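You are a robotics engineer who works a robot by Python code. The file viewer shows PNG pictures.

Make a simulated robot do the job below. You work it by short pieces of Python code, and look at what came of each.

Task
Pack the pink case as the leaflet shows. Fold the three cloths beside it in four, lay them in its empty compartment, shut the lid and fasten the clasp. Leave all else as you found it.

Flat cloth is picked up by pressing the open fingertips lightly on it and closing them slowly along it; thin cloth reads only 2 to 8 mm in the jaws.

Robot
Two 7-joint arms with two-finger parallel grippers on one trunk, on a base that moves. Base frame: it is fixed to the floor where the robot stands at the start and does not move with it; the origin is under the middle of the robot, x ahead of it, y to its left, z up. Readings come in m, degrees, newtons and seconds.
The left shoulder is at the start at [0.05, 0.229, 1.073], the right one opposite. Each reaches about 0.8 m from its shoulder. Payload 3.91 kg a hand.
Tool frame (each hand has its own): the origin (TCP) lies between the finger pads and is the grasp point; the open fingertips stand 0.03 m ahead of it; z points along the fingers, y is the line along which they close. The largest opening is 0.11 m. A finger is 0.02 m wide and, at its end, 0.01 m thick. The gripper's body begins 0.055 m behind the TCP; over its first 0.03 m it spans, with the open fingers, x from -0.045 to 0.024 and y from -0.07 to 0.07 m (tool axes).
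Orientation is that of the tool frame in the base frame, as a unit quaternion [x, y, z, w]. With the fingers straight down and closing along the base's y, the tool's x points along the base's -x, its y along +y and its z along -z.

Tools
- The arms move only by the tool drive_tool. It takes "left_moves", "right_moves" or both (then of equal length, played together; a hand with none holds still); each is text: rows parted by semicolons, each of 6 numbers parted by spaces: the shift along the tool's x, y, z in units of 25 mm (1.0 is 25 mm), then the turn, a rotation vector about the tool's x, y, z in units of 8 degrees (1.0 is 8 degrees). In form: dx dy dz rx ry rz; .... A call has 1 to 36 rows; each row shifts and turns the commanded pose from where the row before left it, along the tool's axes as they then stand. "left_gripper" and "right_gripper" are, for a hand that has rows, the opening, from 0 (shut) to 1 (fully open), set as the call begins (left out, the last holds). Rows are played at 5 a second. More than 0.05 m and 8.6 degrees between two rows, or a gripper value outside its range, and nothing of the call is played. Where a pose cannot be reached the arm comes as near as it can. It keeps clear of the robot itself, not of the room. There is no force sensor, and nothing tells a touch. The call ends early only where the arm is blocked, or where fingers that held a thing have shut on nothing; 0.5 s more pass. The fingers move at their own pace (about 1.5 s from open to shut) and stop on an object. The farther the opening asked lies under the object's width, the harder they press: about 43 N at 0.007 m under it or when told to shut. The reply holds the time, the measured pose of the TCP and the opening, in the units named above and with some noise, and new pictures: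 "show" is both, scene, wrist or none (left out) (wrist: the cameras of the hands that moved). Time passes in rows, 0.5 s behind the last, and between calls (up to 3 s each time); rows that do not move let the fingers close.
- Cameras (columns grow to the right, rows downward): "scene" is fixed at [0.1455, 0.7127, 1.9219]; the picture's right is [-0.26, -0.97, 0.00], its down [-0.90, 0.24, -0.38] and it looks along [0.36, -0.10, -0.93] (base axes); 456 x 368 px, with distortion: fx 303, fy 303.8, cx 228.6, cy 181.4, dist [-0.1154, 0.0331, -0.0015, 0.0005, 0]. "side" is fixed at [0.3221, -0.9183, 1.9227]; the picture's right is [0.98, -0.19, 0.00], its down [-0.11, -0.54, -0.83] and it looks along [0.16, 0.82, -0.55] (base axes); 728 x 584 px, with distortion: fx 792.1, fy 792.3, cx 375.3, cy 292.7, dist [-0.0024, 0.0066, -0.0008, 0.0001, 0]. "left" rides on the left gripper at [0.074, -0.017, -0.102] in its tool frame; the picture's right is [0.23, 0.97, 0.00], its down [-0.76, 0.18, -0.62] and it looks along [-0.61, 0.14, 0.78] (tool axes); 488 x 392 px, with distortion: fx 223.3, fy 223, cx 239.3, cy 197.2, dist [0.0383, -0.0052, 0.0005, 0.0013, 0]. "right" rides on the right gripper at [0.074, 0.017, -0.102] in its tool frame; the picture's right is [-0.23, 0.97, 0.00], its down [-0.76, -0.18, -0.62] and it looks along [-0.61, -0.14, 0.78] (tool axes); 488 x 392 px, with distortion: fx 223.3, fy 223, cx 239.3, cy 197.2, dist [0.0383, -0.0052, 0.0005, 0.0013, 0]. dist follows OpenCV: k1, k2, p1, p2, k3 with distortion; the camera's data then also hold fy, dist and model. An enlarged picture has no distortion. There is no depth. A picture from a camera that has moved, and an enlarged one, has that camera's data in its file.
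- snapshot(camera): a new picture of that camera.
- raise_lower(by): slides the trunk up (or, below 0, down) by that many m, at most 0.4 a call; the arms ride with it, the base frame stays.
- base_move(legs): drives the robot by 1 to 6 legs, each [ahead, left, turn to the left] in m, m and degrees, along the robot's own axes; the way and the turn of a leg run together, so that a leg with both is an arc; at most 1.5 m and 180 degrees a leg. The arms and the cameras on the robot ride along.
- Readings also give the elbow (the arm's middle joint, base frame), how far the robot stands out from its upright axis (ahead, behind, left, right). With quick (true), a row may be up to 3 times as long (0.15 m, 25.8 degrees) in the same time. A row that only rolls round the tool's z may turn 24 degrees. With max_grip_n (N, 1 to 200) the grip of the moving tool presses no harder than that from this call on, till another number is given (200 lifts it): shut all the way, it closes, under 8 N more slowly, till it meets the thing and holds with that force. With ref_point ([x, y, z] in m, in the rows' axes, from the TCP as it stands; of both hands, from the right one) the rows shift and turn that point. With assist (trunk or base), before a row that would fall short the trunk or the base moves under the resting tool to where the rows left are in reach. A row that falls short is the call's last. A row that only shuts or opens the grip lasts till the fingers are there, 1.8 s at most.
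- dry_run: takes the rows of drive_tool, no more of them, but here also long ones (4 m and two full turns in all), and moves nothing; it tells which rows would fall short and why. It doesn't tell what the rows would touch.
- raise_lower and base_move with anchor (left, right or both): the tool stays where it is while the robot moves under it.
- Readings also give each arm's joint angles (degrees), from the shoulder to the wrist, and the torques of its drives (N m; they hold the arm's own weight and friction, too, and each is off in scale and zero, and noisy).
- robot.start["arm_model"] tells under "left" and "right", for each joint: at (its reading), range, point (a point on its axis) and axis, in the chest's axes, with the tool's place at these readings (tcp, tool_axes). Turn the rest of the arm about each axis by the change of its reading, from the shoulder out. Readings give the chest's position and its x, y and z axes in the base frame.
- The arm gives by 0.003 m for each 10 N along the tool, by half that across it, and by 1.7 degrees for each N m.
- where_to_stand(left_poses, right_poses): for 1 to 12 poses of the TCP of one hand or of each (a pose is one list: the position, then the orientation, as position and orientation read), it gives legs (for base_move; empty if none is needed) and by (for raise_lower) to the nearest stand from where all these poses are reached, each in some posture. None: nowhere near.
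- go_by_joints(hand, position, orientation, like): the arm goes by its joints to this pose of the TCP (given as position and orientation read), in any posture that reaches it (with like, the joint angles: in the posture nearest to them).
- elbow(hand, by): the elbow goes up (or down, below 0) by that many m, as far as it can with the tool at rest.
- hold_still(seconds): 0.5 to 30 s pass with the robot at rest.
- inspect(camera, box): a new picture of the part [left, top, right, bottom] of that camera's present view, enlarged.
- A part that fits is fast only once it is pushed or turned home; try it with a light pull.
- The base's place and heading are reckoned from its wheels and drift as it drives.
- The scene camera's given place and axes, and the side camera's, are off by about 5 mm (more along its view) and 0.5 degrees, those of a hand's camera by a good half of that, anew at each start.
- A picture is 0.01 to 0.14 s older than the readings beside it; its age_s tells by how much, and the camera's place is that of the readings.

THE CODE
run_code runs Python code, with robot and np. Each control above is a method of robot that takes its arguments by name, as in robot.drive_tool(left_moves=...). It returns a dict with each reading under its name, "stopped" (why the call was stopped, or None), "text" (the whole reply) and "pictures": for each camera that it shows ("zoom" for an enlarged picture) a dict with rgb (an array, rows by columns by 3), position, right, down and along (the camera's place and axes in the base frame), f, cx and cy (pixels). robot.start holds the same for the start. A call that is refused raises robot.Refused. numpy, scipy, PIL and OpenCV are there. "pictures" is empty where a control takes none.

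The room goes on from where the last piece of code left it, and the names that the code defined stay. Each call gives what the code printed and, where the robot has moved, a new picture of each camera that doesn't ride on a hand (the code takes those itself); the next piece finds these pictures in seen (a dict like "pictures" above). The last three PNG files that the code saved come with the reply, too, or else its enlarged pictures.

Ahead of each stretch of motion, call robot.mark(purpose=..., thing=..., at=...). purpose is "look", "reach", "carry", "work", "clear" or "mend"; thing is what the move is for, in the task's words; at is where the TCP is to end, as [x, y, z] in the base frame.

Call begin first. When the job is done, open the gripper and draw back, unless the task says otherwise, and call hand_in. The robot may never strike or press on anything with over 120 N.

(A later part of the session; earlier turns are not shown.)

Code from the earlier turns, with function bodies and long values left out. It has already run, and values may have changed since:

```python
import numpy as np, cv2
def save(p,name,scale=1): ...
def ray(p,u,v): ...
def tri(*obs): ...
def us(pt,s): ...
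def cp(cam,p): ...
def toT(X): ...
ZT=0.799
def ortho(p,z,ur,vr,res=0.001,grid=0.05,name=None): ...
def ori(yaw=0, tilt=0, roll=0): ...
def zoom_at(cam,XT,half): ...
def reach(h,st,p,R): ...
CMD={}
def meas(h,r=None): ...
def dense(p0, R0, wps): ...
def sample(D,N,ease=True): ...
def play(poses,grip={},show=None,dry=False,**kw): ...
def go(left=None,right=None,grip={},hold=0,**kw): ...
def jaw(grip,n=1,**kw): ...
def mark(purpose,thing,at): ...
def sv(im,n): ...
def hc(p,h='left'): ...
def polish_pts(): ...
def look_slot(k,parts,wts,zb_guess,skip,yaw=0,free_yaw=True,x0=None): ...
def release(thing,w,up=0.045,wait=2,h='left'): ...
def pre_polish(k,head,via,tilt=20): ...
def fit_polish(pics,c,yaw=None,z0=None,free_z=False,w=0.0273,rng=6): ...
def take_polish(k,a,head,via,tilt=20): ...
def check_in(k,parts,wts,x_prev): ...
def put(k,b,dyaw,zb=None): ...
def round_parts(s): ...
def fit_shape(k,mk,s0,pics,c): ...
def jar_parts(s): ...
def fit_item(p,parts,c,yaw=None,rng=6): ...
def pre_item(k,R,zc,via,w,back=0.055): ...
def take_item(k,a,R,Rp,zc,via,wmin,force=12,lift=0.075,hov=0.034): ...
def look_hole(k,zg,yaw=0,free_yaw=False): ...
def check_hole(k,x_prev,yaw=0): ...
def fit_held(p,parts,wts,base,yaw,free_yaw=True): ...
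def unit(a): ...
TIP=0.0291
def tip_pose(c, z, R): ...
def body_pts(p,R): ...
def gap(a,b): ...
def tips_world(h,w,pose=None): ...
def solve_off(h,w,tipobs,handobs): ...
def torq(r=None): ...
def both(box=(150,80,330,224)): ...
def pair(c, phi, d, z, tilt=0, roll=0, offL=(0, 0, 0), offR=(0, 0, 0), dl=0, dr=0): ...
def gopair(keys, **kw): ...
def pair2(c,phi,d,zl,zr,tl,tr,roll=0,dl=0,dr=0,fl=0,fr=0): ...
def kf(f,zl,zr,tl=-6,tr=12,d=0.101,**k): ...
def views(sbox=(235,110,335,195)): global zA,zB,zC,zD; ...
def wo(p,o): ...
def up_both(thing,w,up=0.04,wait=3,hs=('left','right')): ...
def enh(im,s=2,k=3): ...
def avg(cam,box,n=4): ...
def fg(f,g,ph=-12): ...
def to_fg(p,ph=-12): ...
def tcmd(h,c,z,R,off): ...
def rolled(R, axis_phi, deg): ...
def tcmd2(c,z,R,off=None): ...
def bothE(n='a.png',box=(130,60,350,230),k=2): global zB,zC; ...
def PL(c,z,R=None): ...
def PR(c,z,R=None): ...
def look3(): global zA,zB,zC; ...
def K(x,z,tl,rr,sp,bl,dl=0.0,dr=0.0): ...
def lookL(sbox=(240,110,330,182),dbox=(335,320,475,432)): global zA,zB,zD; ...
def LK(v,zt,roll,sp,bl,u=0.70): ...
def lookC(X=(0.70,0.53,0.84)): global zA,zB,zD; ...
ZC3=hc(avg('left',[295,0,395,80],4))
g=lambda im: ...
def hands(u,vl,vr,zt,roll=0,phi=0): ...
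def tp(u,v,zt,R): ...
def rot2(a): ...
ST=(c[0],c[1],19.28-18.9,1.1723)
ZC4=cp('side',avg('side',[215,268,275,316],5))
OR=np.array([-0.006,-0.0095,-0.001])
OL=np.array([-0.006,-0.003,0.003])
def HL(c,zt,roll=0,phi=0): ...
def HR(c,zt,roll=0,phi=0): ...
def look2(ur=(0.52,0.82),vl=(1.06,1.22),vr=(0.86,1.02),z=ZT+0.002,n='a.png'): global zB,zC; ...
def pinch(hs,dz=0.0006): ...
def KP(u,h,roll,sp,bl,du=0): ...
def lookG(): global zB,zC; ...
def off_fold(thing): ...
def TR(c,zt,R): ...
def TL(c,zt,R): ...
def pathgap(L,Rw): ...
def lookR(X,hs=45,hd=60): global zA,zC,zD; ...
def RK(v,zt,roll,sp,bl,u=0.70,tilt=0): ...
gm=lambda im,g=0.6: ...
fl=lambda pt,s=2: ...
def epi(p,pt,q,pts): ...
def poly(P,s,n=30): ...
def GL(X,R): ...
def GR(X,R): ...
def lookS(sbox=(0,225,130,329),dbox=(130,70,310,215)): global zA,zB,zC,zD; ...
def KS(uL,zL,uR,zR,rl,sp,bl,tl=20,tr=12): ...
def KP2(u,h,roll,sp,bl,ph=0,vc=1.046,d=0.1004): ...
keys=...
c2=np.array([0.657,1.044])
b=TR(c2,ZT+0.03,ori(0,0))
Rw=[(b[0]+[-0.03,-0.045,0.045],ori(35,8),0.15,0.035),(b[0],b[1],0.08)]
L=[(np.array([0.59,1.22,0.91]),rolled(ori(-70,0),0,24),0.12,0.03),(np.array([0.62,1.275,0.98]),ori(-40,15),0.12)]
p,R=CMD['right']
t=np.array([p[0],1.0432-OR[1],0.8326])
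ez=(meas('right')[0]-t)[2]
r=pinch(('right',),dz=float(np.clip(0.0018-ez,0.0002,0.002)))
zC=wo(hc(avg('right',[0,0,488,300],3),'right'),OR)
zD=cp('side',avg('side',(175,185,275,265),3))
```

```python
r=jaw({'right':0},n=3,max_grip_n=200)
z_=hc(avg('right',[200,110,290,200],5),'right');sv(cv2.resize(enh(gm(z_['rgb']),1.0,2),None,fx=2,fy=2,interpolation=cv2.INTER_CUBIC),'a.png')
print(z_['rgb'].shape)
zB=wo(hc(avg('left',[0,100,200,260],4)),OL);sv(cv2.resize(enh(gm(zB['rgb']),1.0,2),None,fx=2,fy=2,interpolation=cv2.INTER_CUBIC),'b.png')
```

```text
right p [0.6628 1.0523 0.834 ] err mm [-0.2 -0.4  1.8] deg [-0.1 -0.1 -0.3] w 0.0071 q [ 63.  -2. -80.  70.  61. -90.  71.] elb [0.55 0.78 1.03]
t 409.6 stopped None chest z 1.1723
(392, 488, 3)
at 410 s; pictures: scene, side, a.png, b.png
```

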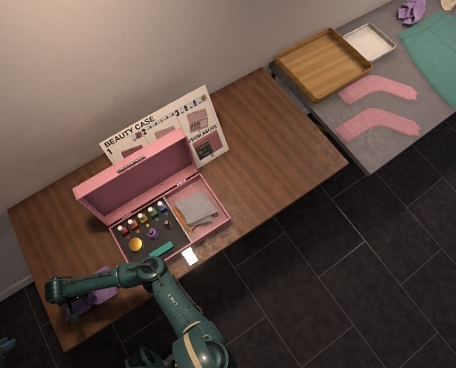

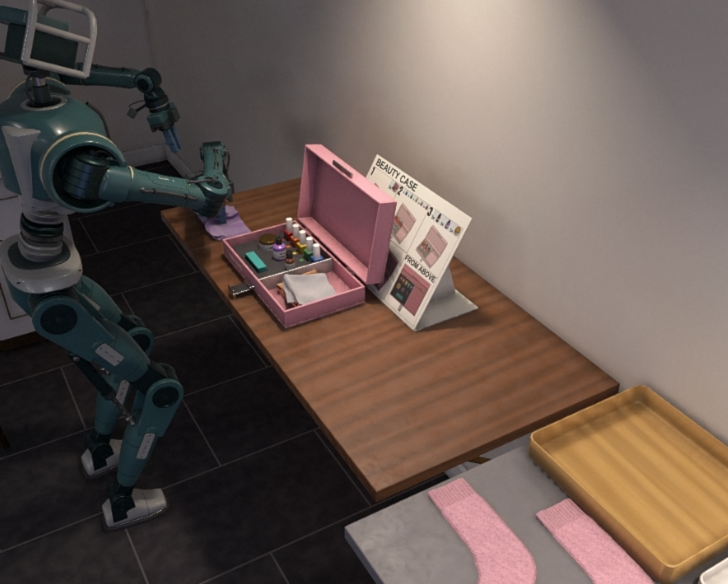

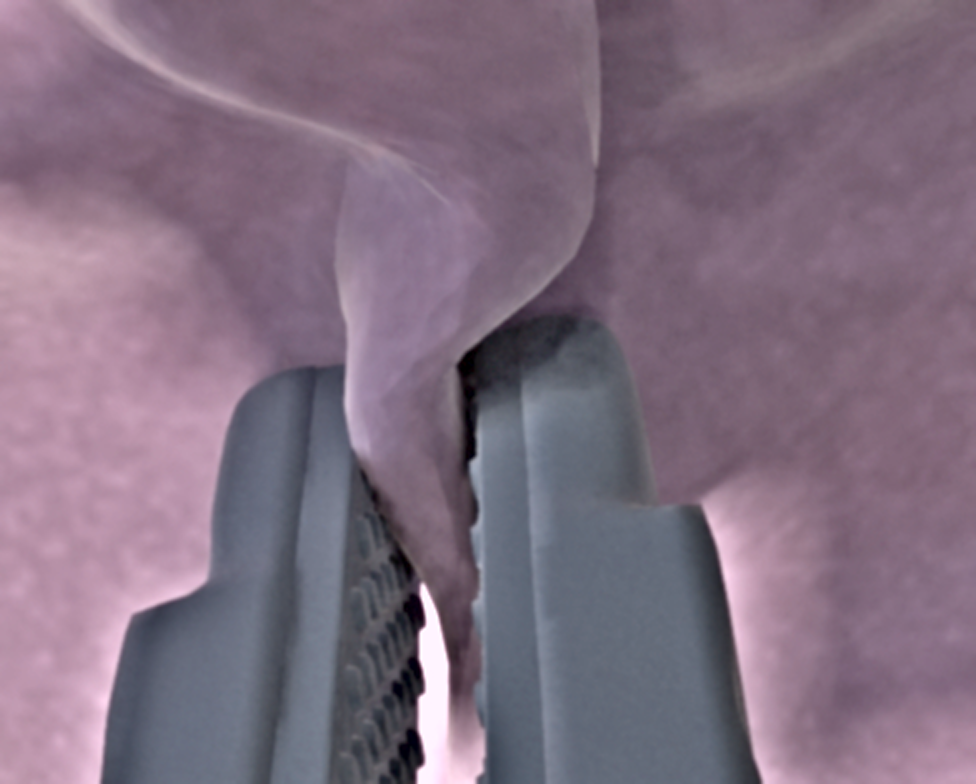

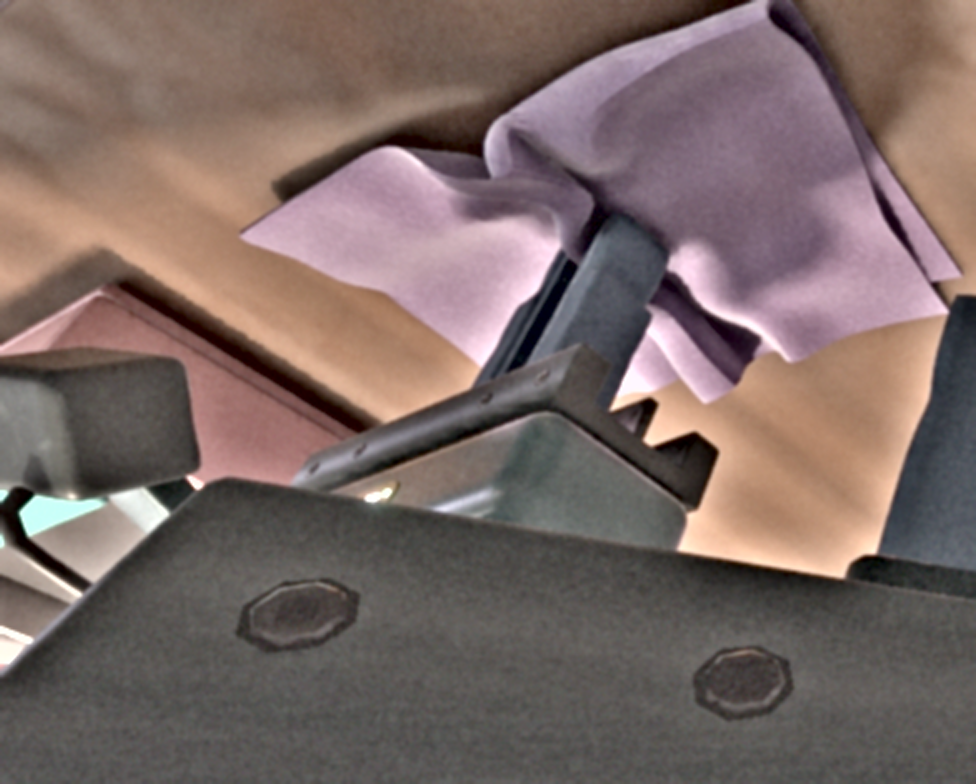

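```python
p,R=CMD['right'];t=p+[0,0,0.045];mark('work','purple cloth',t)
r=go(right=[(t,R,0.05)])
zC=wo(hc(avg('right',[0,0,488,300],2),'right'),OR);sv(enh(zC['rgb'],1.3,2),'a.png')
zB=wo(hc(avg('left',[0,100,200,260],3)),OL);sv(cv2.resize(enh(gm(zB['rgb']),1.0,2),None,fx=2,fy=2,interpolation=cv2.INTER_CUBIC),'b.png')
zD=cp('side',avg('side',(175,185,275,265),3));sv(cv2.resize(gm(zD['rgb'],0.7),None,fx=1.4,fy=1.4,interpolation=cv2.INTER_CUBIC),'c.png')
```

```text
right p [0.6629 1.0516 0.8768] err mm [-0.1 -1.1 -0.4] deg [-0.1  0.  -0.3] w 0.0062 q [ 66.  -2. -77.  74.  63. -95.  72.] elb [0.55 0.77 1.05]
t 411.1 stopped None chest z 1.1723
at 411 s; pictures: scene, side, a.png, b.png, c.png
```

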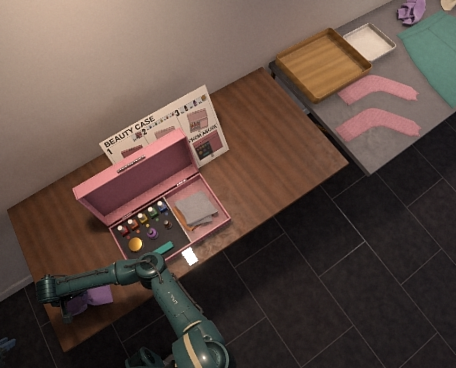

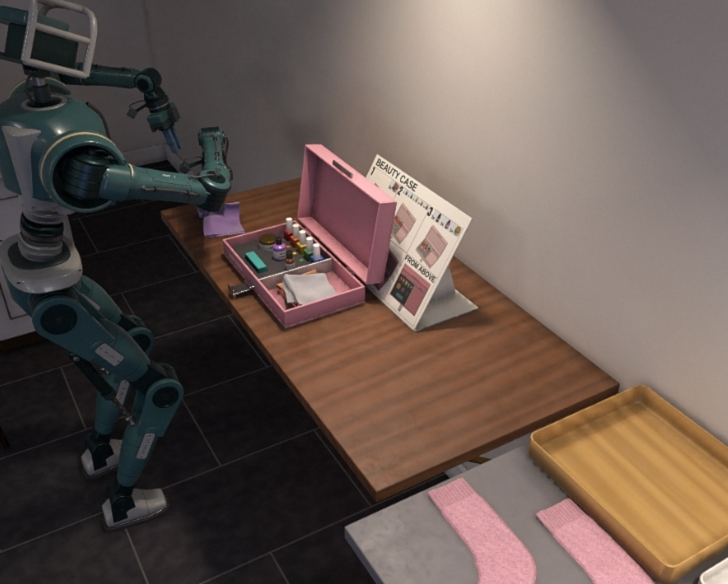

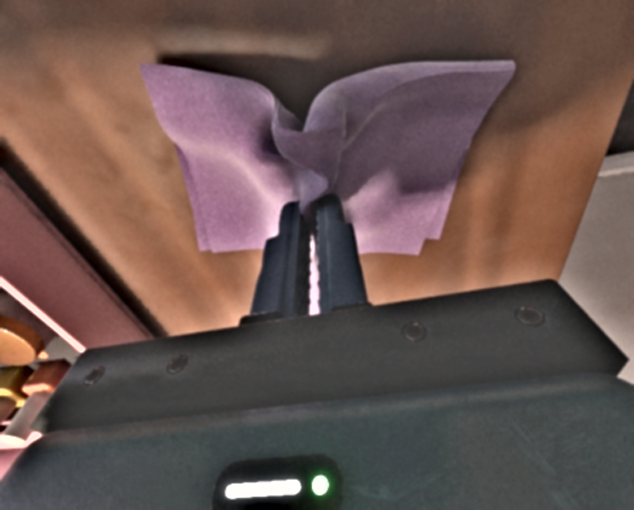

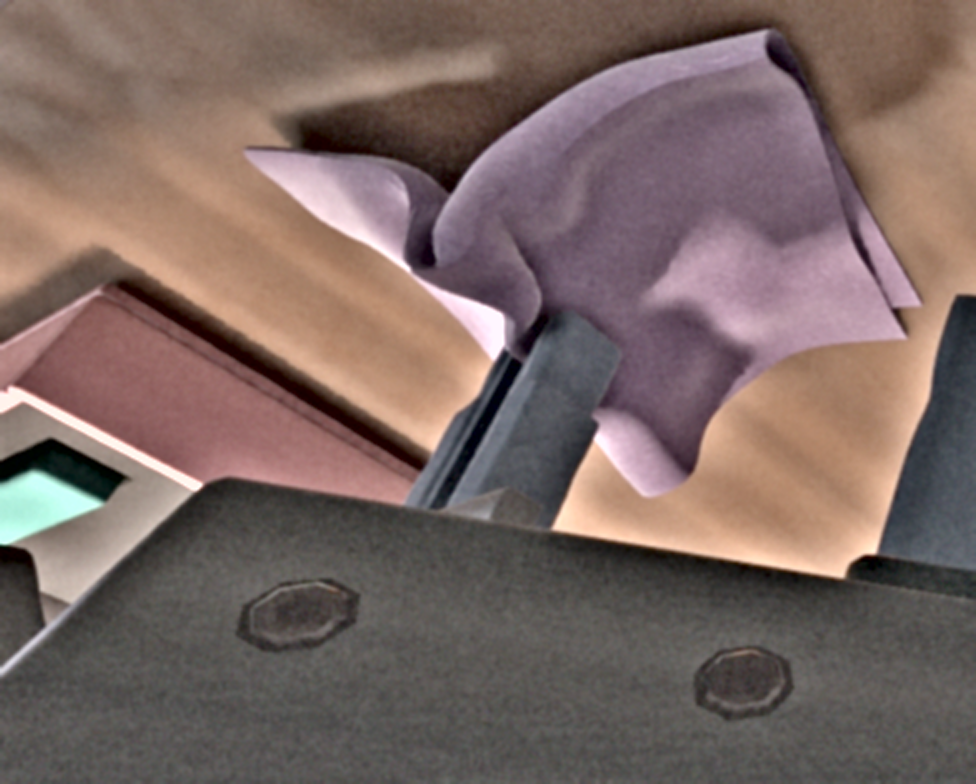

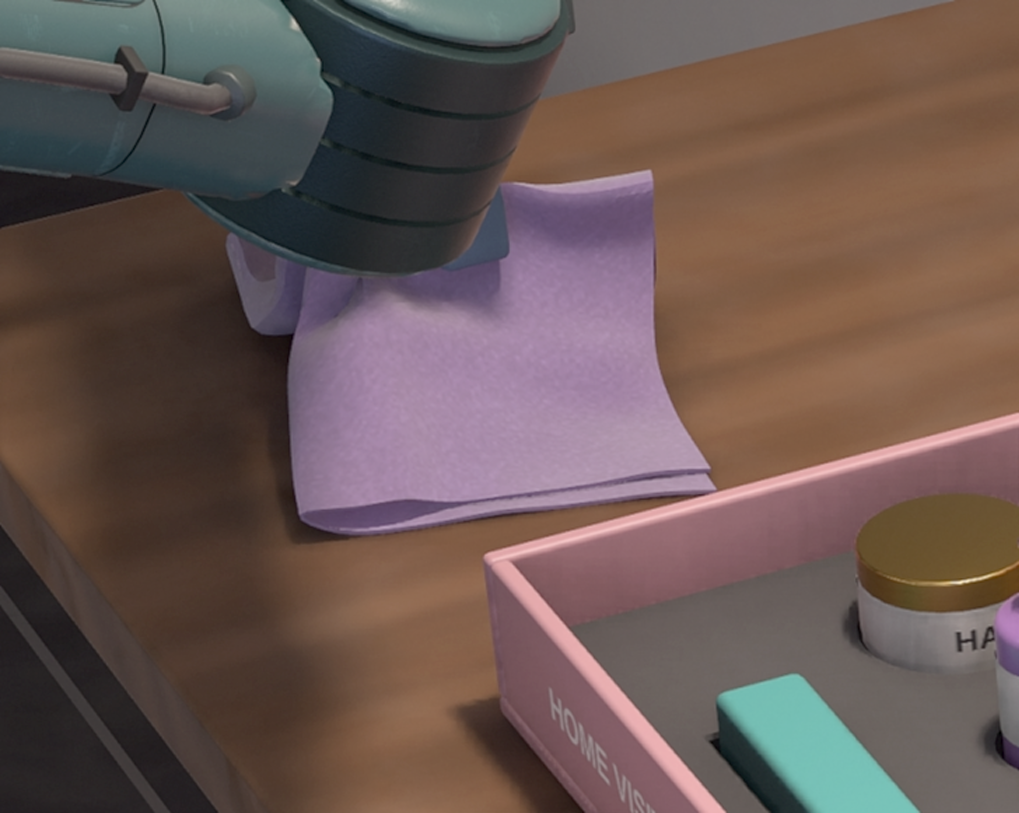

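```python
w=[(*TR((0.657,1.04),0.897,ori(0,2)),0.06)]
r=go(right=w)
zC=wo(hc(avg('right',[0,0,488,300],2),'right'),OR);sv(enh(zC['rgb'],1.3,2),'a.png')
zB=wo(hc(avg('left',[0,100,200,260],2)),OL);sv(cv2.resize(enh(gm(zB['rgb']),1.0,2),None,fx=1.5,fy=1.5,interpolation=cv2.INTER_CUBIC),'b.png')
zD=cp('side',avg('side',(175,170,275,250),2));sv(cv2.resize(gm(zD['rgb'],0.7),None,fx=1.2,fy=1.2,interpolation=cv2.INTER_CUBIC),'c.png')
```

```text
right p [0.6618 1.0494 0.9267] err mm [-0.2 -0.1 -0.4] deg [-0.1  0.  -0.1] w 0.0062 q [  70.   -1.  -75.   79.   65. -100.   75.] elb [0.56 0.77 1.07]
t 412.7 stopped None chest z 1.1733
at 413 s; pictures: scene, side, a.png, b.png, c.png
```

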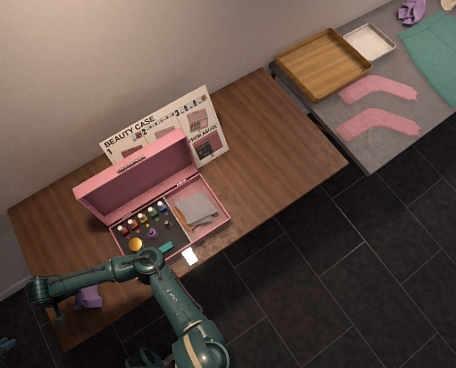

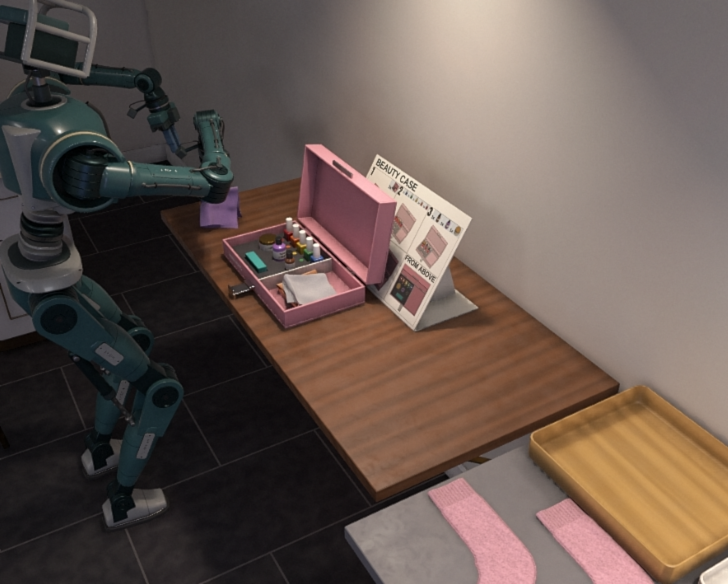

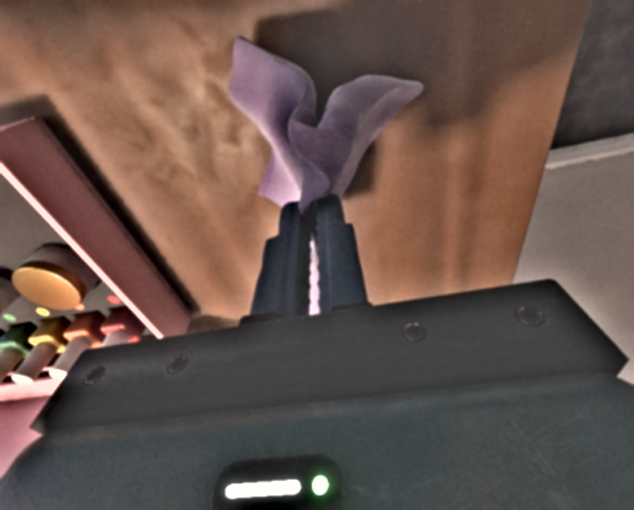

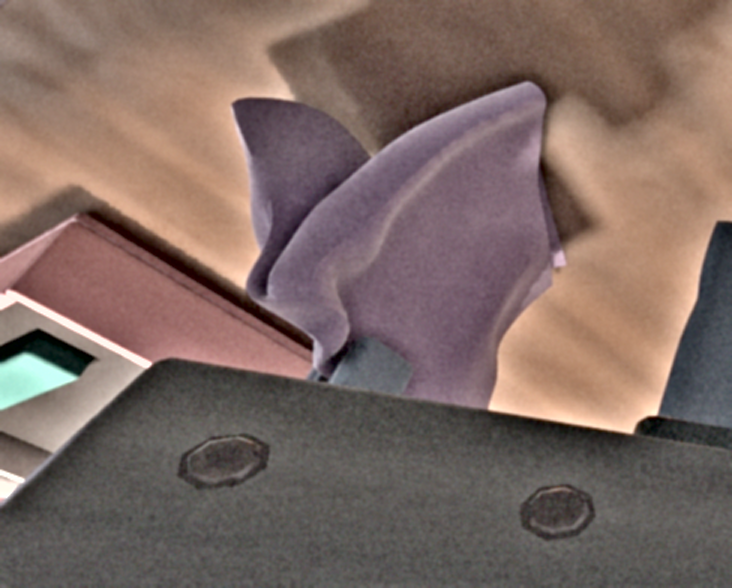

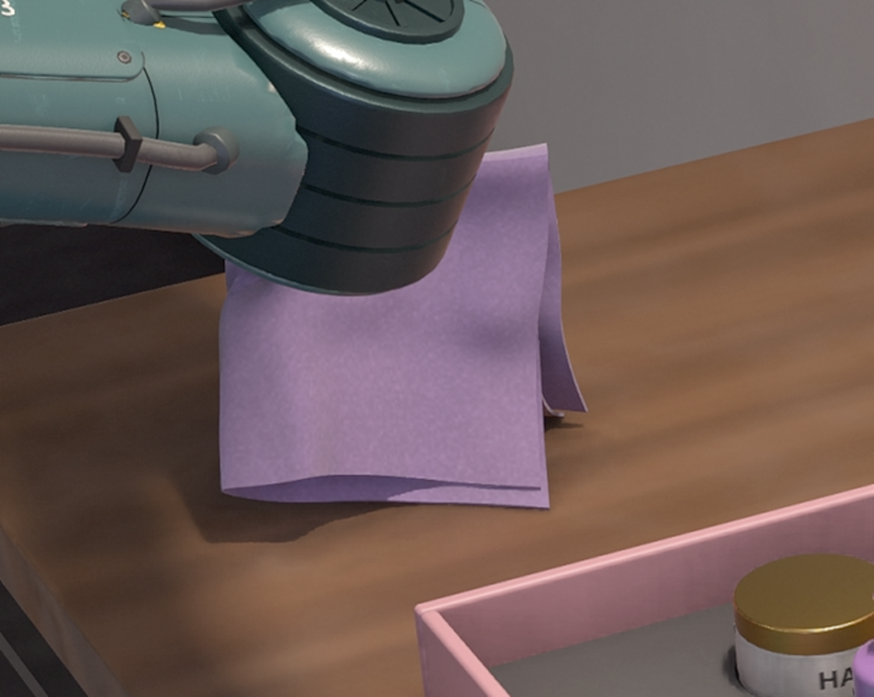

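```python
wR=[RK(1.02,0.975,0,0.12,0.035,0.655,9),RK(0.91,1.022,0,0.18,0.04,0.655,14),RK(0.60,1.015,0,0.22,0.06,0.665,12),RK(0.42,0.985,0,0.18,0.04,0.695,6),RK(0.374,0.925,5,0.11,0.025),RK(0.39,0.89,14,0.08,0.015),RK(0.44,0.869,30,0.08,0.02),RK(0.50,0.872,32,0.07,0.01),RK(0.535,0.876,30,0.06,0)]
r=go(right=wR,dry=True)
if 'every row' in r['text']:
    mark('carry','purple cloth',TR((0.70,0.59),0.86,ori(0,0))[0]);r=go(right=wR);lookR((0.70,0.53,0.84),45,70)
```

```text
37 every row is in reach
right p [0.7049 0.5584 0.9037] err mm [-1.1 -0.7  1.5] deg [-0.   0.2 -0.1] w 0.0032 q [ 72.  56. -84.  91.  56. -99.  36.] elb [0.45 0.5  1.12]
t 421.1 stopped None chest z 1.1727
at 421 s; pictures: scene, side, a.png, b.png, c.png
```

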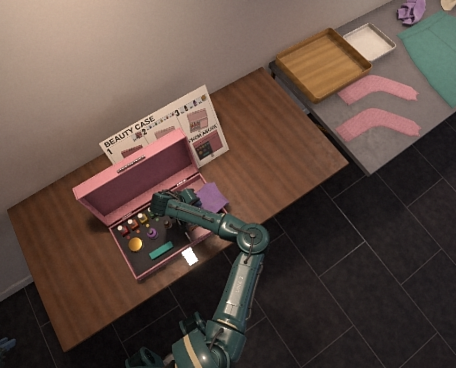

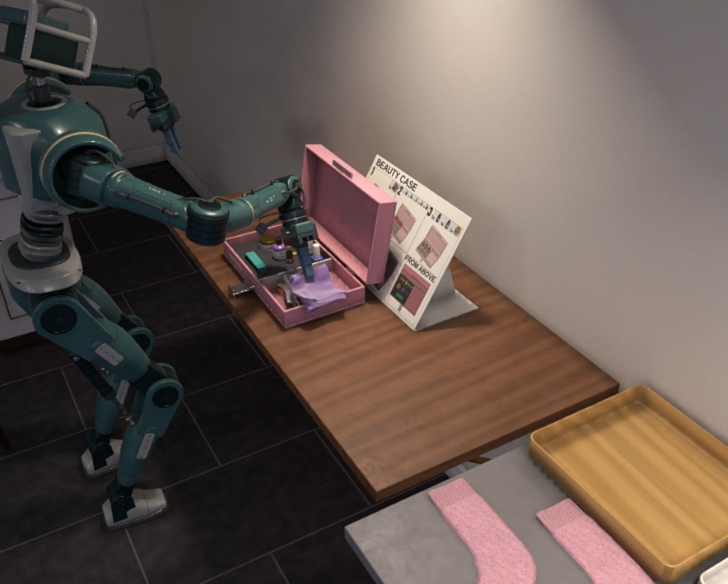

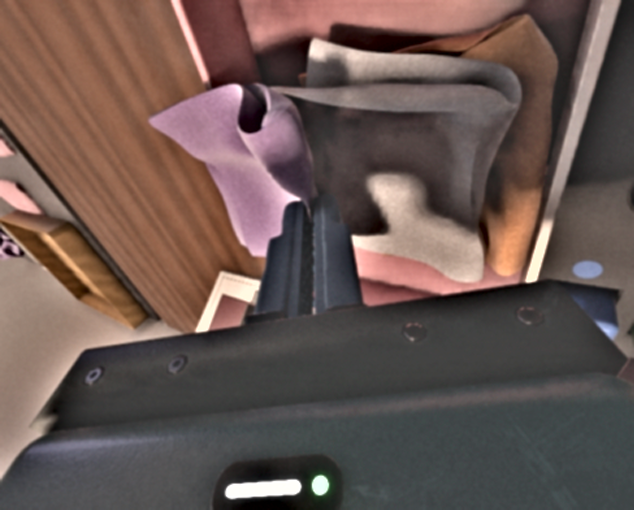

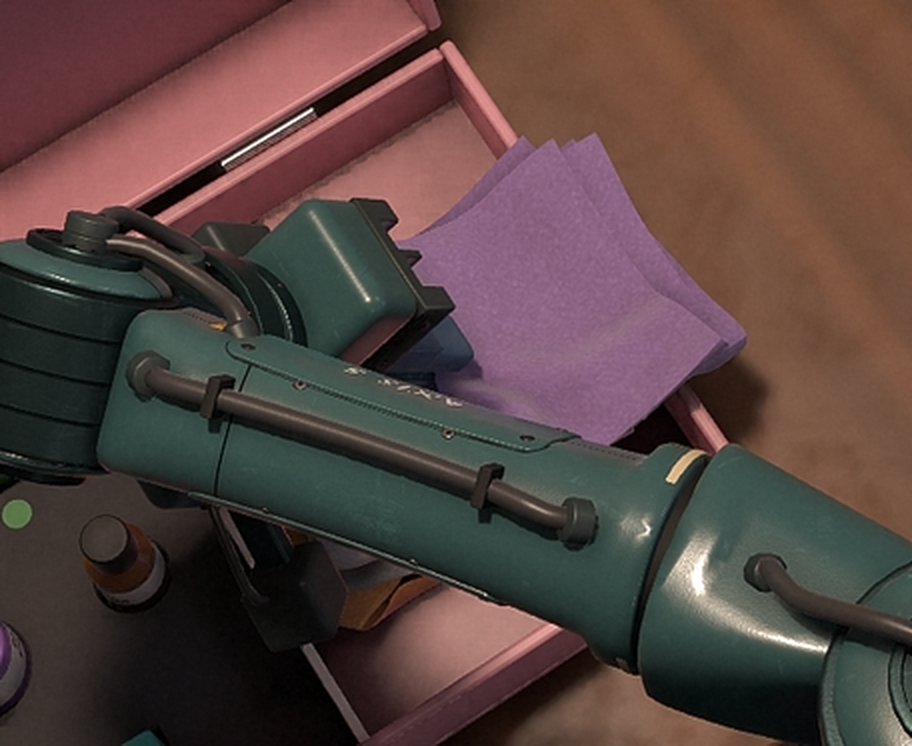

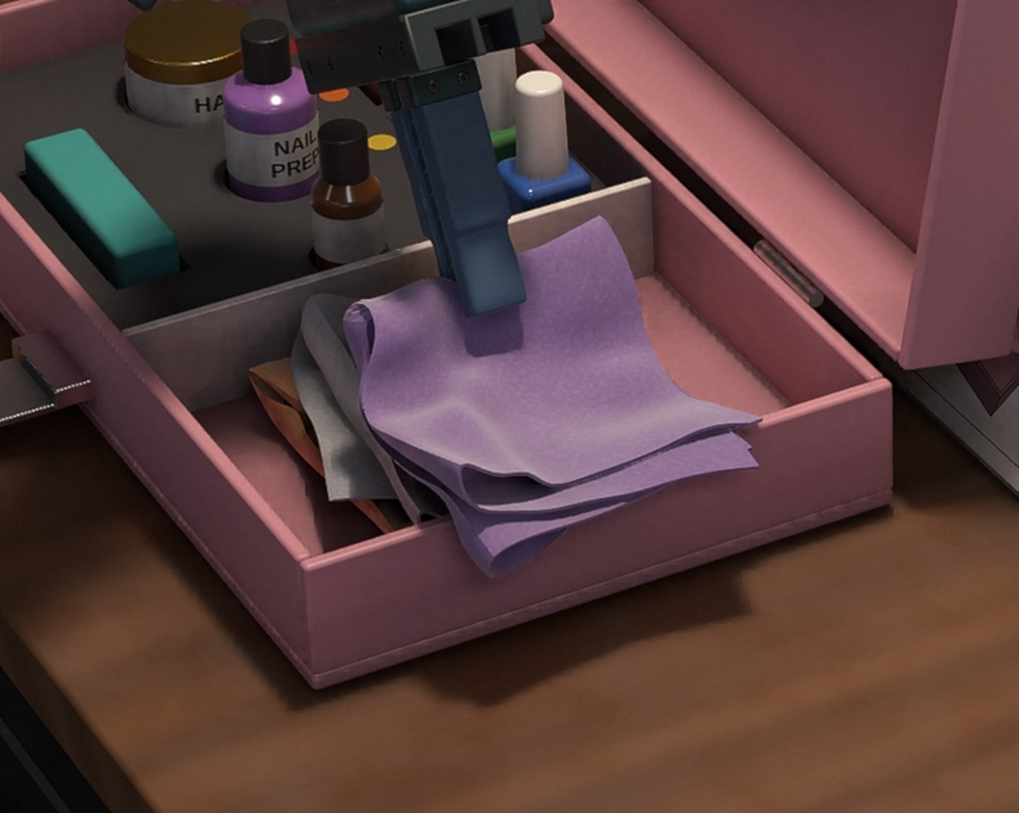

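```python
wR=[RK(0.592,0.878,27,0.06,0.008,0.703),RK(0.591,0.861,25,0.04,0,0.703)]
r=go(right=wR,dry=True);r=go(right=wR);lookR((0.70,0.55,0.84),45,70)
```

```text
8 every row is in reach
right p [0.7083 0.6125 0.8892] err mm [-0.7 -0.3  0.8] deg [-0.1  0.2 -0.2] w 0.0032 q [  70.   51.  -82.   91.   58. -100.   40.] elb [0.47 0.51 1.1 ]
t 423.1 stopped None chest z 1.1727
at 423 s; pictures: scene, side, a.png, b.png, c.png
```

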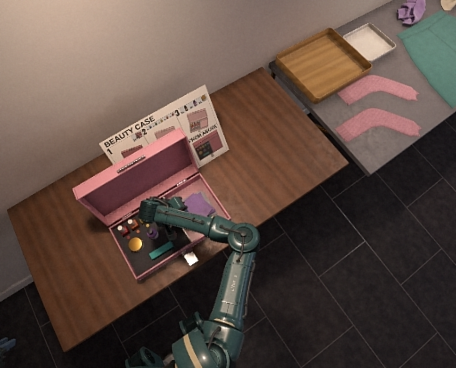

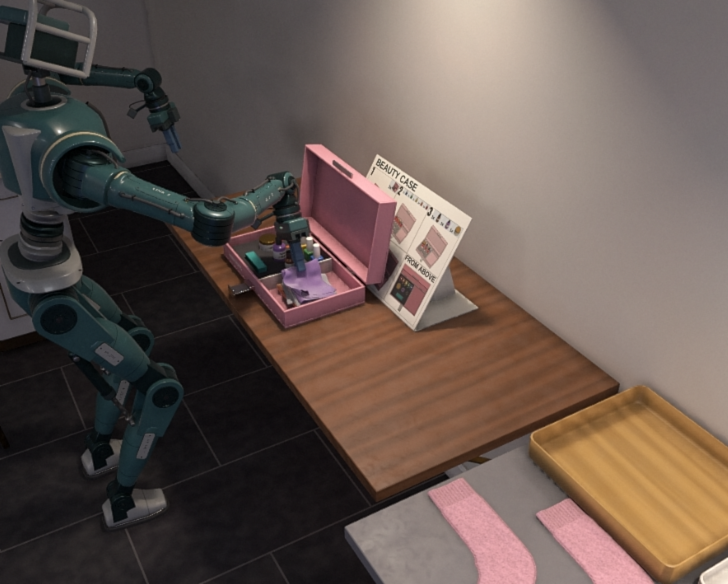

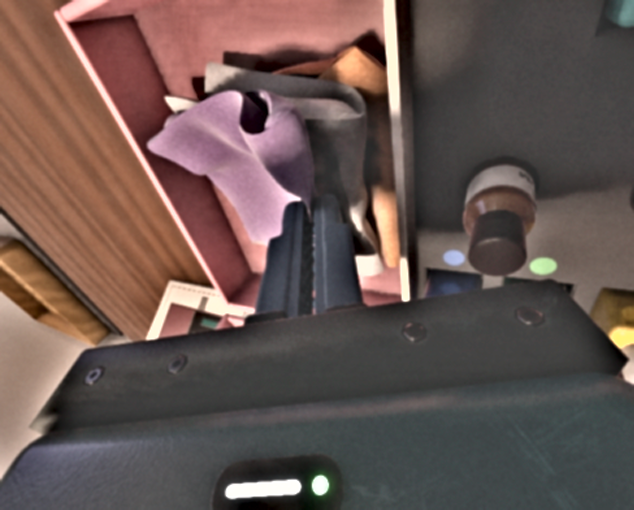

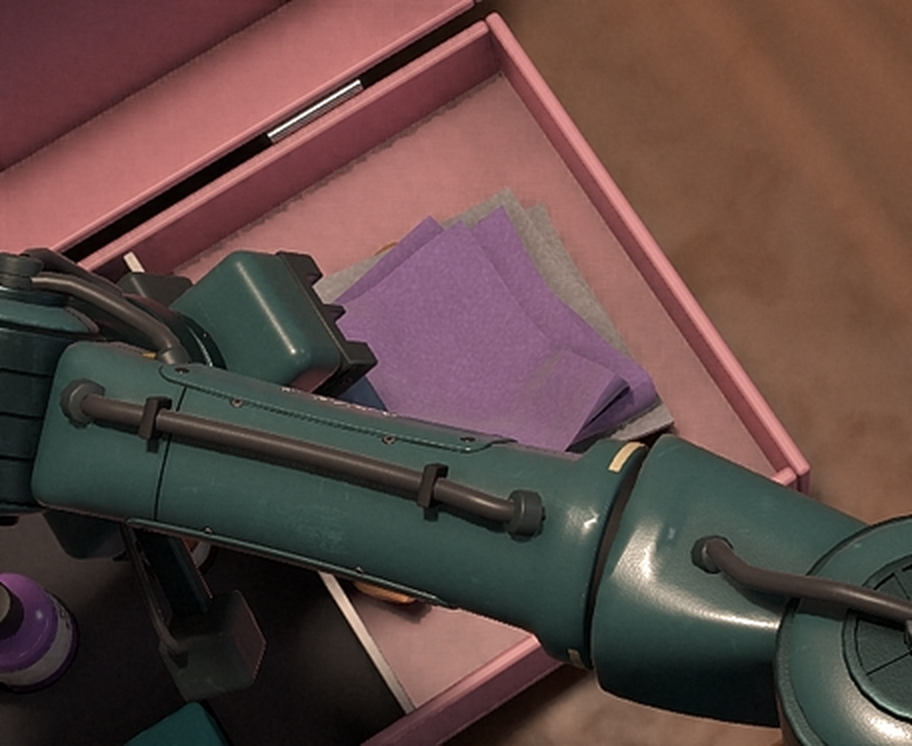

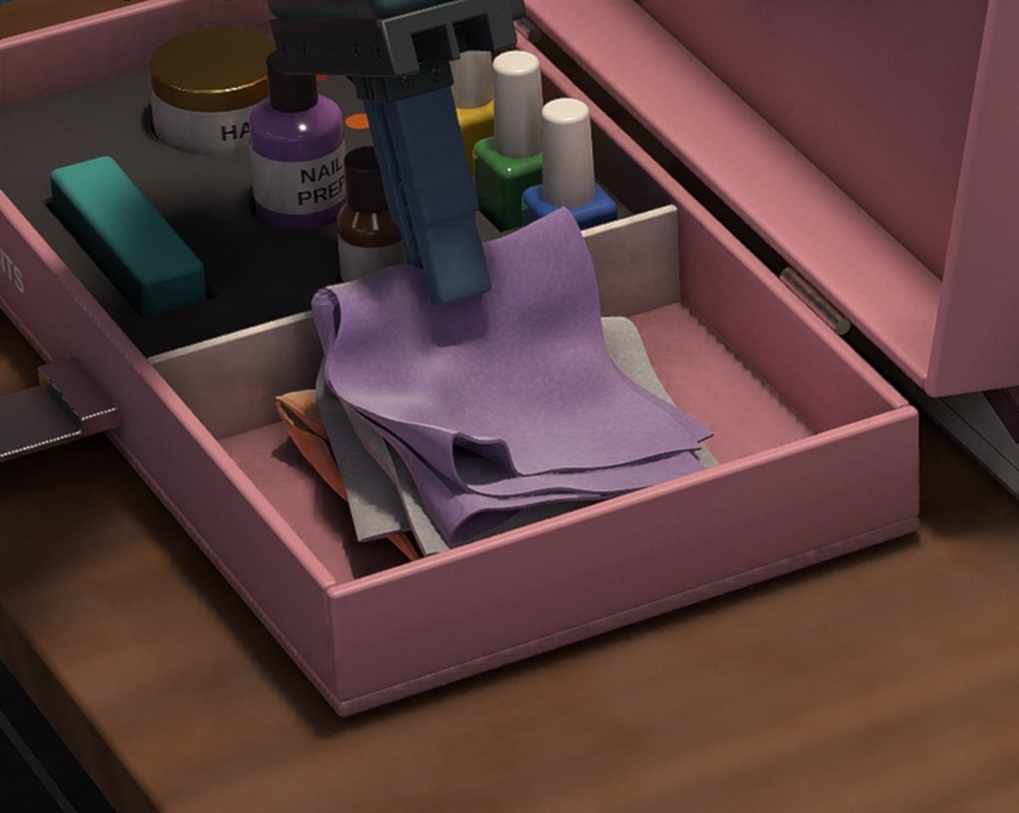

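```python
ZB1=cp('side',avg('side',[310,145,380,201],5));sv(cv2.resize(enh(gm(ZB1['rgb'],0.8),1.0,2),None,fx=1.4,fy=1.4,interpolation=cv2.INTER_CUBIC),'a.png')
ZB2=cp('scene',avg('scene',[105,142,155,182],6));sv(cv2.resize(enh(gm(ZB2['rgb'],0.9),1.0,2),None,fx=2,fy=2,interpolation=cv2.INTER_CUBIC),'b.png')
ZC5=cp('scene',avg('scene',[172,243,212,275],6));sv(cv2.resize(ZC5['rgb'],None,fx=2,fy=2,interpolation=cv2.INTER_CUBIC),'c.png')
print(ZB1['rgb'].shape,ZB2['rgb'].shape,ZC4['rgb'].shape,ZC3['rgb'].shape)
Z3=wo(ZC3,[0,0.001,0.004])
for n,a,b in(('lip top right',(228,277),(183,85)),('lip top left',(163,198),(373,57)),('plate root right',(419,259),(146,328)),('plate root left',(353,181),(309,306)),('block top right',(421,235),(143,337)),('block top left',(349,150),(327,314))):
    X,e2=tri((ZC4,*a),(Z3,*b));print(n,toT(X).round(4),e2)
```

```text
(581, 728, 3) (373, 456, 3) (581, 728, 3) (392, 488, 3)
lip top right [0.5405 0.6508 0.8205] [0.0016, 0.0016]
lip top left [0.5407 0.6883 0.819 ] [0.0016, 0.0016]
plate root right [0.584  0.6509 0.8113] [0.003, 0.003]
plate root left [0.5842 0.6882 0.8098] [0.0029, 0.0029]
block top right [0.5841 0.6482 0.8189] [0.0031, 0.0031]
block top left [0.5848 0.6897 0.8168] [0.0031, 0.0031]
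at 423 s; pictures: a.png, b.png, c.png
```

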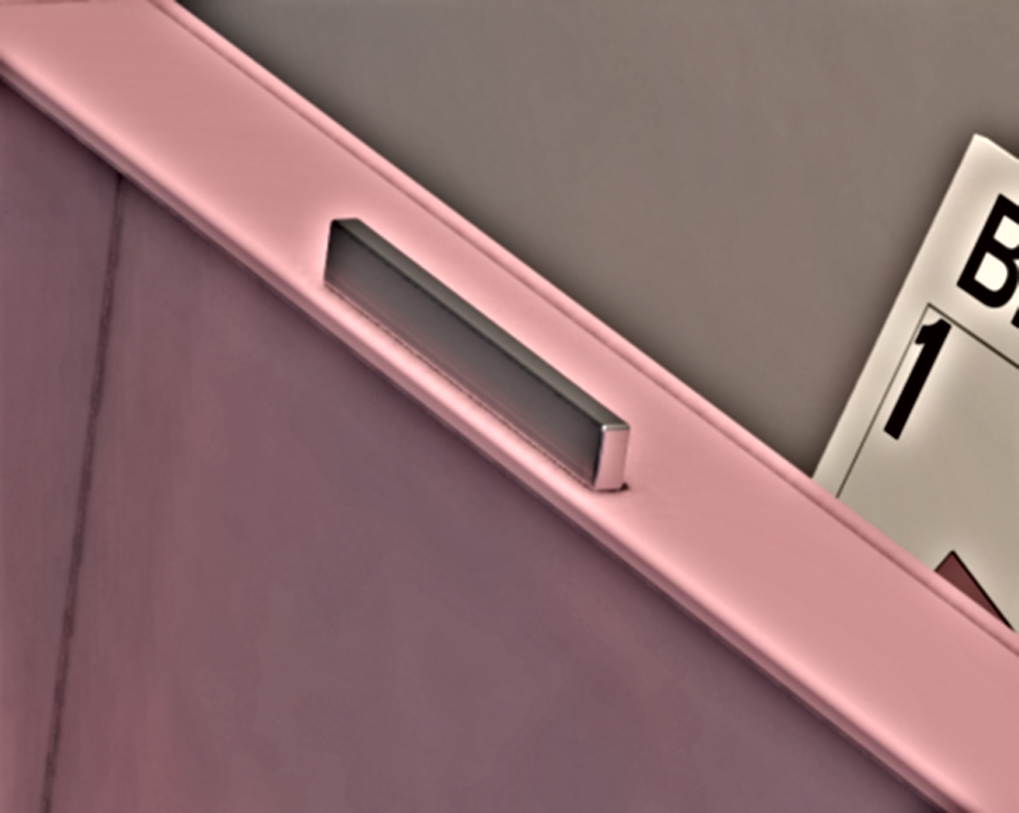

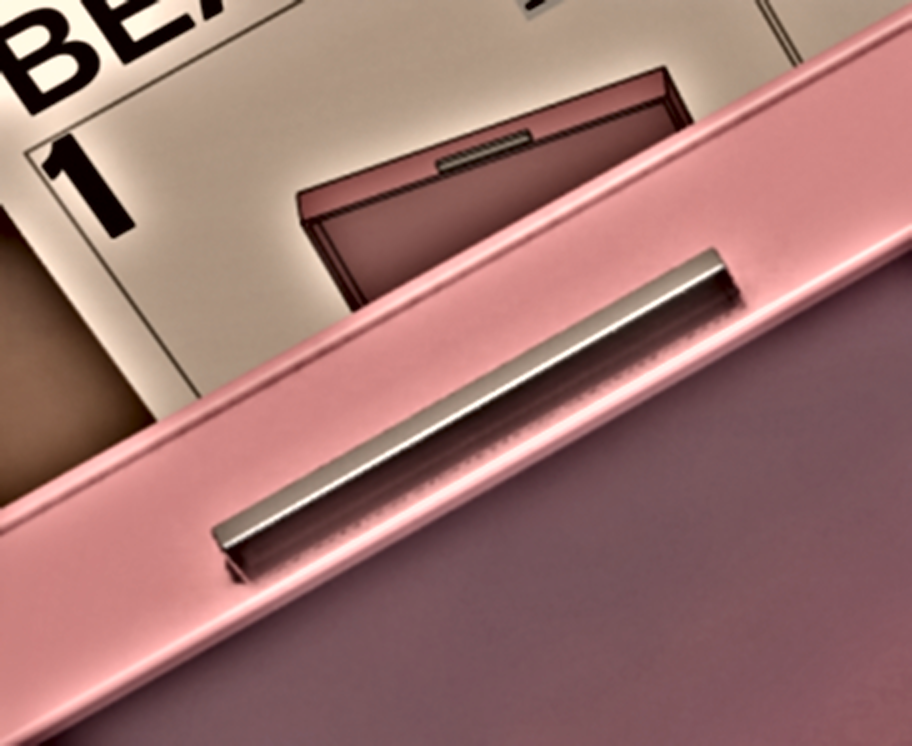

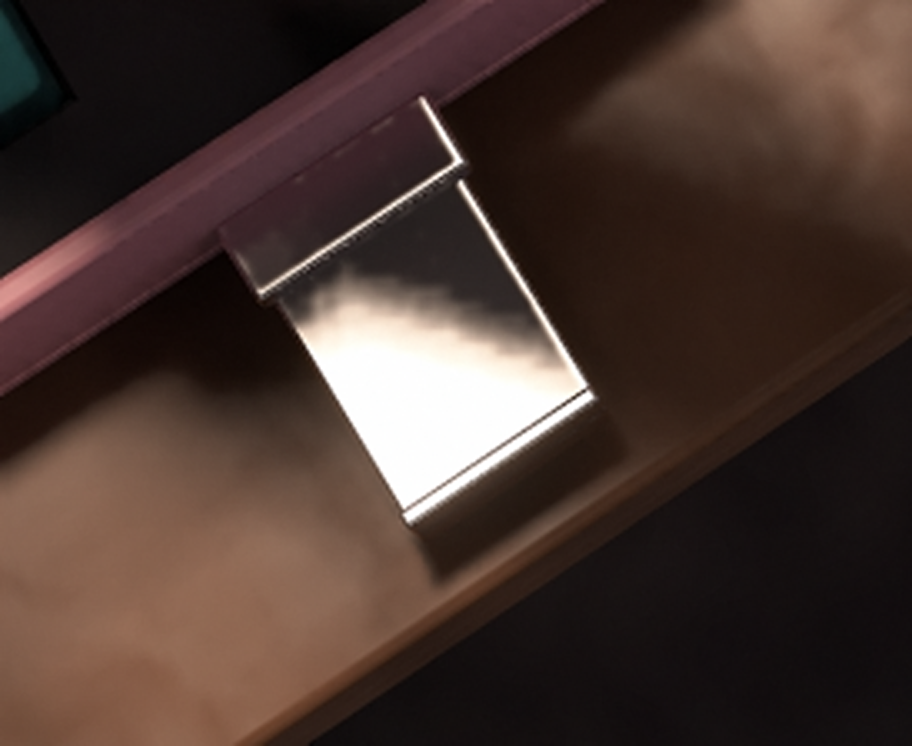

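```python
for n,a,b in(('bar R rim top',(603,428),(724,267)),('bar R out top',(628,424),(714,249)),('bar L rim top',(333,221),(222,550)),('bar L out top',(358,219),(212,530)),('bar R rim base',(596,488),(741,300)),('bar L rim base',(324,281),(245,582))):
    X,e2=tri((ZB1,*us(a,1.4)),(ZB2,*us(b,2)));print(n,toT(X).round(4),e2)
for n,a,b in(('lip top R',(224,277),(592,393)),('lip top L',(159,199),(407,516)),('blk front R',(421,235),(463,163)),('blk front L',(349,150),(259,294)),('blk wall R',(481,218),(422,98)),('blk wall L',(409,133),(221,230)),('plate root R',(419,259),(461,183))):
    X,e2=tri((ZC4,*a),(ZC5,*us(b,2)));print(n,toT(X).round(4),e2)
def onv(p,pt,v):
    o,r_=ray(p,*pt);o=toT(o);r_=toT(r_);return o+r_*(v-o[1])/r_[1]
for v in(0.646,):
  for n,pt in(('lip top front',(220,278)),('lip top back',(229,275)),('plate top end',(223,317)),('plate bottom end',(224,325)),('tab bottom front',(228,369)),('tab bottom back',(252,363)),('tab root back',(247,319)),('plate root top',(419,259)),('plate root bottom',(419,267))): print(n,onv(ZC4,pt,v).round(4))
  for n,pt in(('blk top front',(421,235)),('blk bottom front',(422,266)),('blk top wall',(481,218)),('blk bottom wall',(483,248))): print(n,onv(ZC4,pt,v-0.002).round(4))
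```

```text
bar R rim top [0.8625 0.6147 1.0797] [0.0002, 0.0002]
bar R out top [0.867  0.6145 1.0794] [0.0004, 0.0004]
bar L rim top [0.8623 0.7136 1.0796] [0.0003, 0.0003]
bar L out top [0.8672 0.7135 1.079 ] [0.0004, 0.0004]
bar R rim base [0.8612 0.6151 1.0687] [0.0001, 0.0001]
bar L rim base [0.8606 0.7141 1.0685] [0.0, 0.0]
lip top R [0.5366 0.6456 0.8248] [0.0003, 0.0003]
lip top L [0.5362 0.68   0.8251] [0.0007, 0.0007]
blk front R [0.5796 0.644  0.8219] [0.0002, 0.0002]
blk front L [0.5796 0.6821 0.8222] [0.0006, 0.0006]
blk wall R [0.5927 0.6441 0.8217] [0.0002, 0.0002]
blk wall L [0.5924 0.6819 0.8221] [0.0001, 0.0001]
plate root R [0.5789 0.646  0.8149] [0.0002, 0.0002]
lip top front [0.5356 0.646  0.8246]
lip top back [0.5376 0.646  0.8247]
plate top end [0.5352 0.646  0.815 ]
plate bottom end [0.5352 0.646  0.8129]
tab bottom front [0.535 0.646 0.802]
tab bottom back [0.5403 0.646  0.8017]
tab root back [0.5403 0.646  0.8127]
plate root top [0.5791 0.646  0.8149]
plate root bottom [0.5789 0.646  0.8129]
blk top front [0.5794 0.644  0.8219]
blk bottom front [0.5789 0.644  0.8143]
blk top wall [0.5929 0.644  0.8217]
blk bottom wall [0.5927 0.644  0.8143]
at 423 s; pictures: none, as the robot has not moved
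```

```python
HG=np.array([0.8165,0.848]);WL=0.062
def lid_uz(th,r_,n_):
    t=np.radians(th);return HG+r_*np.array([-np.cos(t),np.sin(t)])+n_*np.array([np.sin(t),np.cos(t)])
OBJ=np.array([[0.224,0],[0.236,0.004],[0.2365,0.0085],[0.223,0.046],[0.18,0.046]])
def lid_pose(th,back=0.0,bias=0.0,v=0.664,w=WL):
    # fingers astride the lid's front edge; bias=+1: the outer finger touches, -1: the inner one
    d=np.radians(-30+60*th/100.3);z=np.array([-np.cos(d),np.sin(d)]);a=np.array([np.sin(d),np.cos(d)])
    rin=np.interp(th,[0,12,25,50,100.3],[0.228,0.2275,0.218,0.204,0.179])
    def clear(n0):
        ti=np.array([rin,n0]);to=ti+w*a
        gi=min([(q-ti)@a for q in OBJ[:3] if (q-ti)@z<=0]+([0.004-n0] if rin>0.2245 else []))
        go_=min([(to-OBJ[3])@a]+([to[1]-0.046] if to[0]<0.223 else []))
        return gi,go_
    ns=np.linspace(-0.03,0.04,701);G=np.array([clear(n) for n in ns]);ok=ns[(G[:,0]>=0)&(G[:,1]>=0)]
    n0=(ok.min()+ok.max())/2-bias*(ok.max()-ok.min())/2
    c=np.array([rin,n0])+w/2*a-back*z;X=lid_uz(th,*c);R=rolled(ori(90,0),0,90-th+np.degrees(d))
    return (np.array([X[0],v,X[1]])-TIP*R[:,2]-OR,R),ok.max()-ok.min(),n0
for th in(100.3,85,70,50,30,20,12,6,0):
    (p_,R_),pl_,n0=lid_pose(th);m,q,_=reach('right',ST,p_,R_);print(th,p_.round(3),round(pl_,4),round(n0,4),round(m),q.round(0))
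(p_,R_),_,_=lid_pose(100.3,0.07);print(p_,reach('right',ST,p_,R_)[:2])
p,R=CMD['right']
wR=[(p-0.035*R[:,2]+[0,0.002,0.012],R,0.08,0.02),(np.array([0.715,0.66,1.03]),rolled(ori(35,0),0,12),0.16)]
D=dense(p,R,wR);P=[CMD['right']]*2+sample(D,int(np.ceil(D[3][-1]/0.2))+1)
r=play({'right':P},dry=True)
if 'every row' in r['text']:
    mark('clear','purple cloth',wR[-1][0]);r=play({'right':P},{'right':0.018})
    zD=zoom_at('side',(0.70,0.55,0.83),60);save(zD,'a.png',1.4)
    zC=wo(hc(avg('right',[0,0,400,300],3),'right'),OR);sv(enh(zC['rgb'],1.3,2),'b.png')
    zA=cp('scene',avg('scene',(165,183,227,233),4));save(zA,'c.png',2.0)
```

```text
100.3 [0.887 0.674 1.061] 0.026 0.0129 27 [ 85.  32. -64.  54.  66. -88. -71.]
85 [0.825 0.674 1.075] 0.0206 0.0039 26 [ 80.  46. -61.  83.  66. -89. -58.]
70 [0.765 0.674 1.072] 0.0174 -0.0025 29 [ 75.  58. -59. 105.  65. -86. -48.]
50 [0.69  0.674 1.042] 0.0158 -0.008 17 [-30. 121.  23. 127.  63. -45. -16.]
30 [0.631 0.674 0.992] 0.0127 -0.0082 2 [ 50.  85. -63. 142.  33. -62. -19.]
20 [0.608 0.674 0.961] 0.0121 -0.0068 -27 [  7.  87. -33. 142.  14. -59. -10.]
12 [0.593 0.674 0.933] 0.0115 -0.0053 -26 [  8.  87. -45. 142.  -3. -57.  -0.]
6 [0.588 0.674 0.91 ] 0.0094 -0.0048 -3 [  6.  85. -51. 142. -15. -57.   5.]
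0 [0.585 0.674 0.886] 0.0069 -0.0041 5 [ 28.  83. -79. 139. -25. -58.  13.]
[0.863  0.6735 1.1266] (np.float64(18.986457114292833), array([ 91.0289,  33.9172, -62.5235,  59.3539,  68.0015, -96.0135, -69.1113]))
12 every row is in reach
right p [0.7152 0.6597 1.031 ] err mm [ 0.2 -0.3  1. ] deg [-0.2  0.  -0.1] w 0.0184 q [ 80.  60. -69. 102.  80. -94.   5.] elb [0.44 0.48 1.15]
t 426.2 stopped None chest z 1.1715
at 426 s; pictures: scene, side, a.png, b.png, c.png
```

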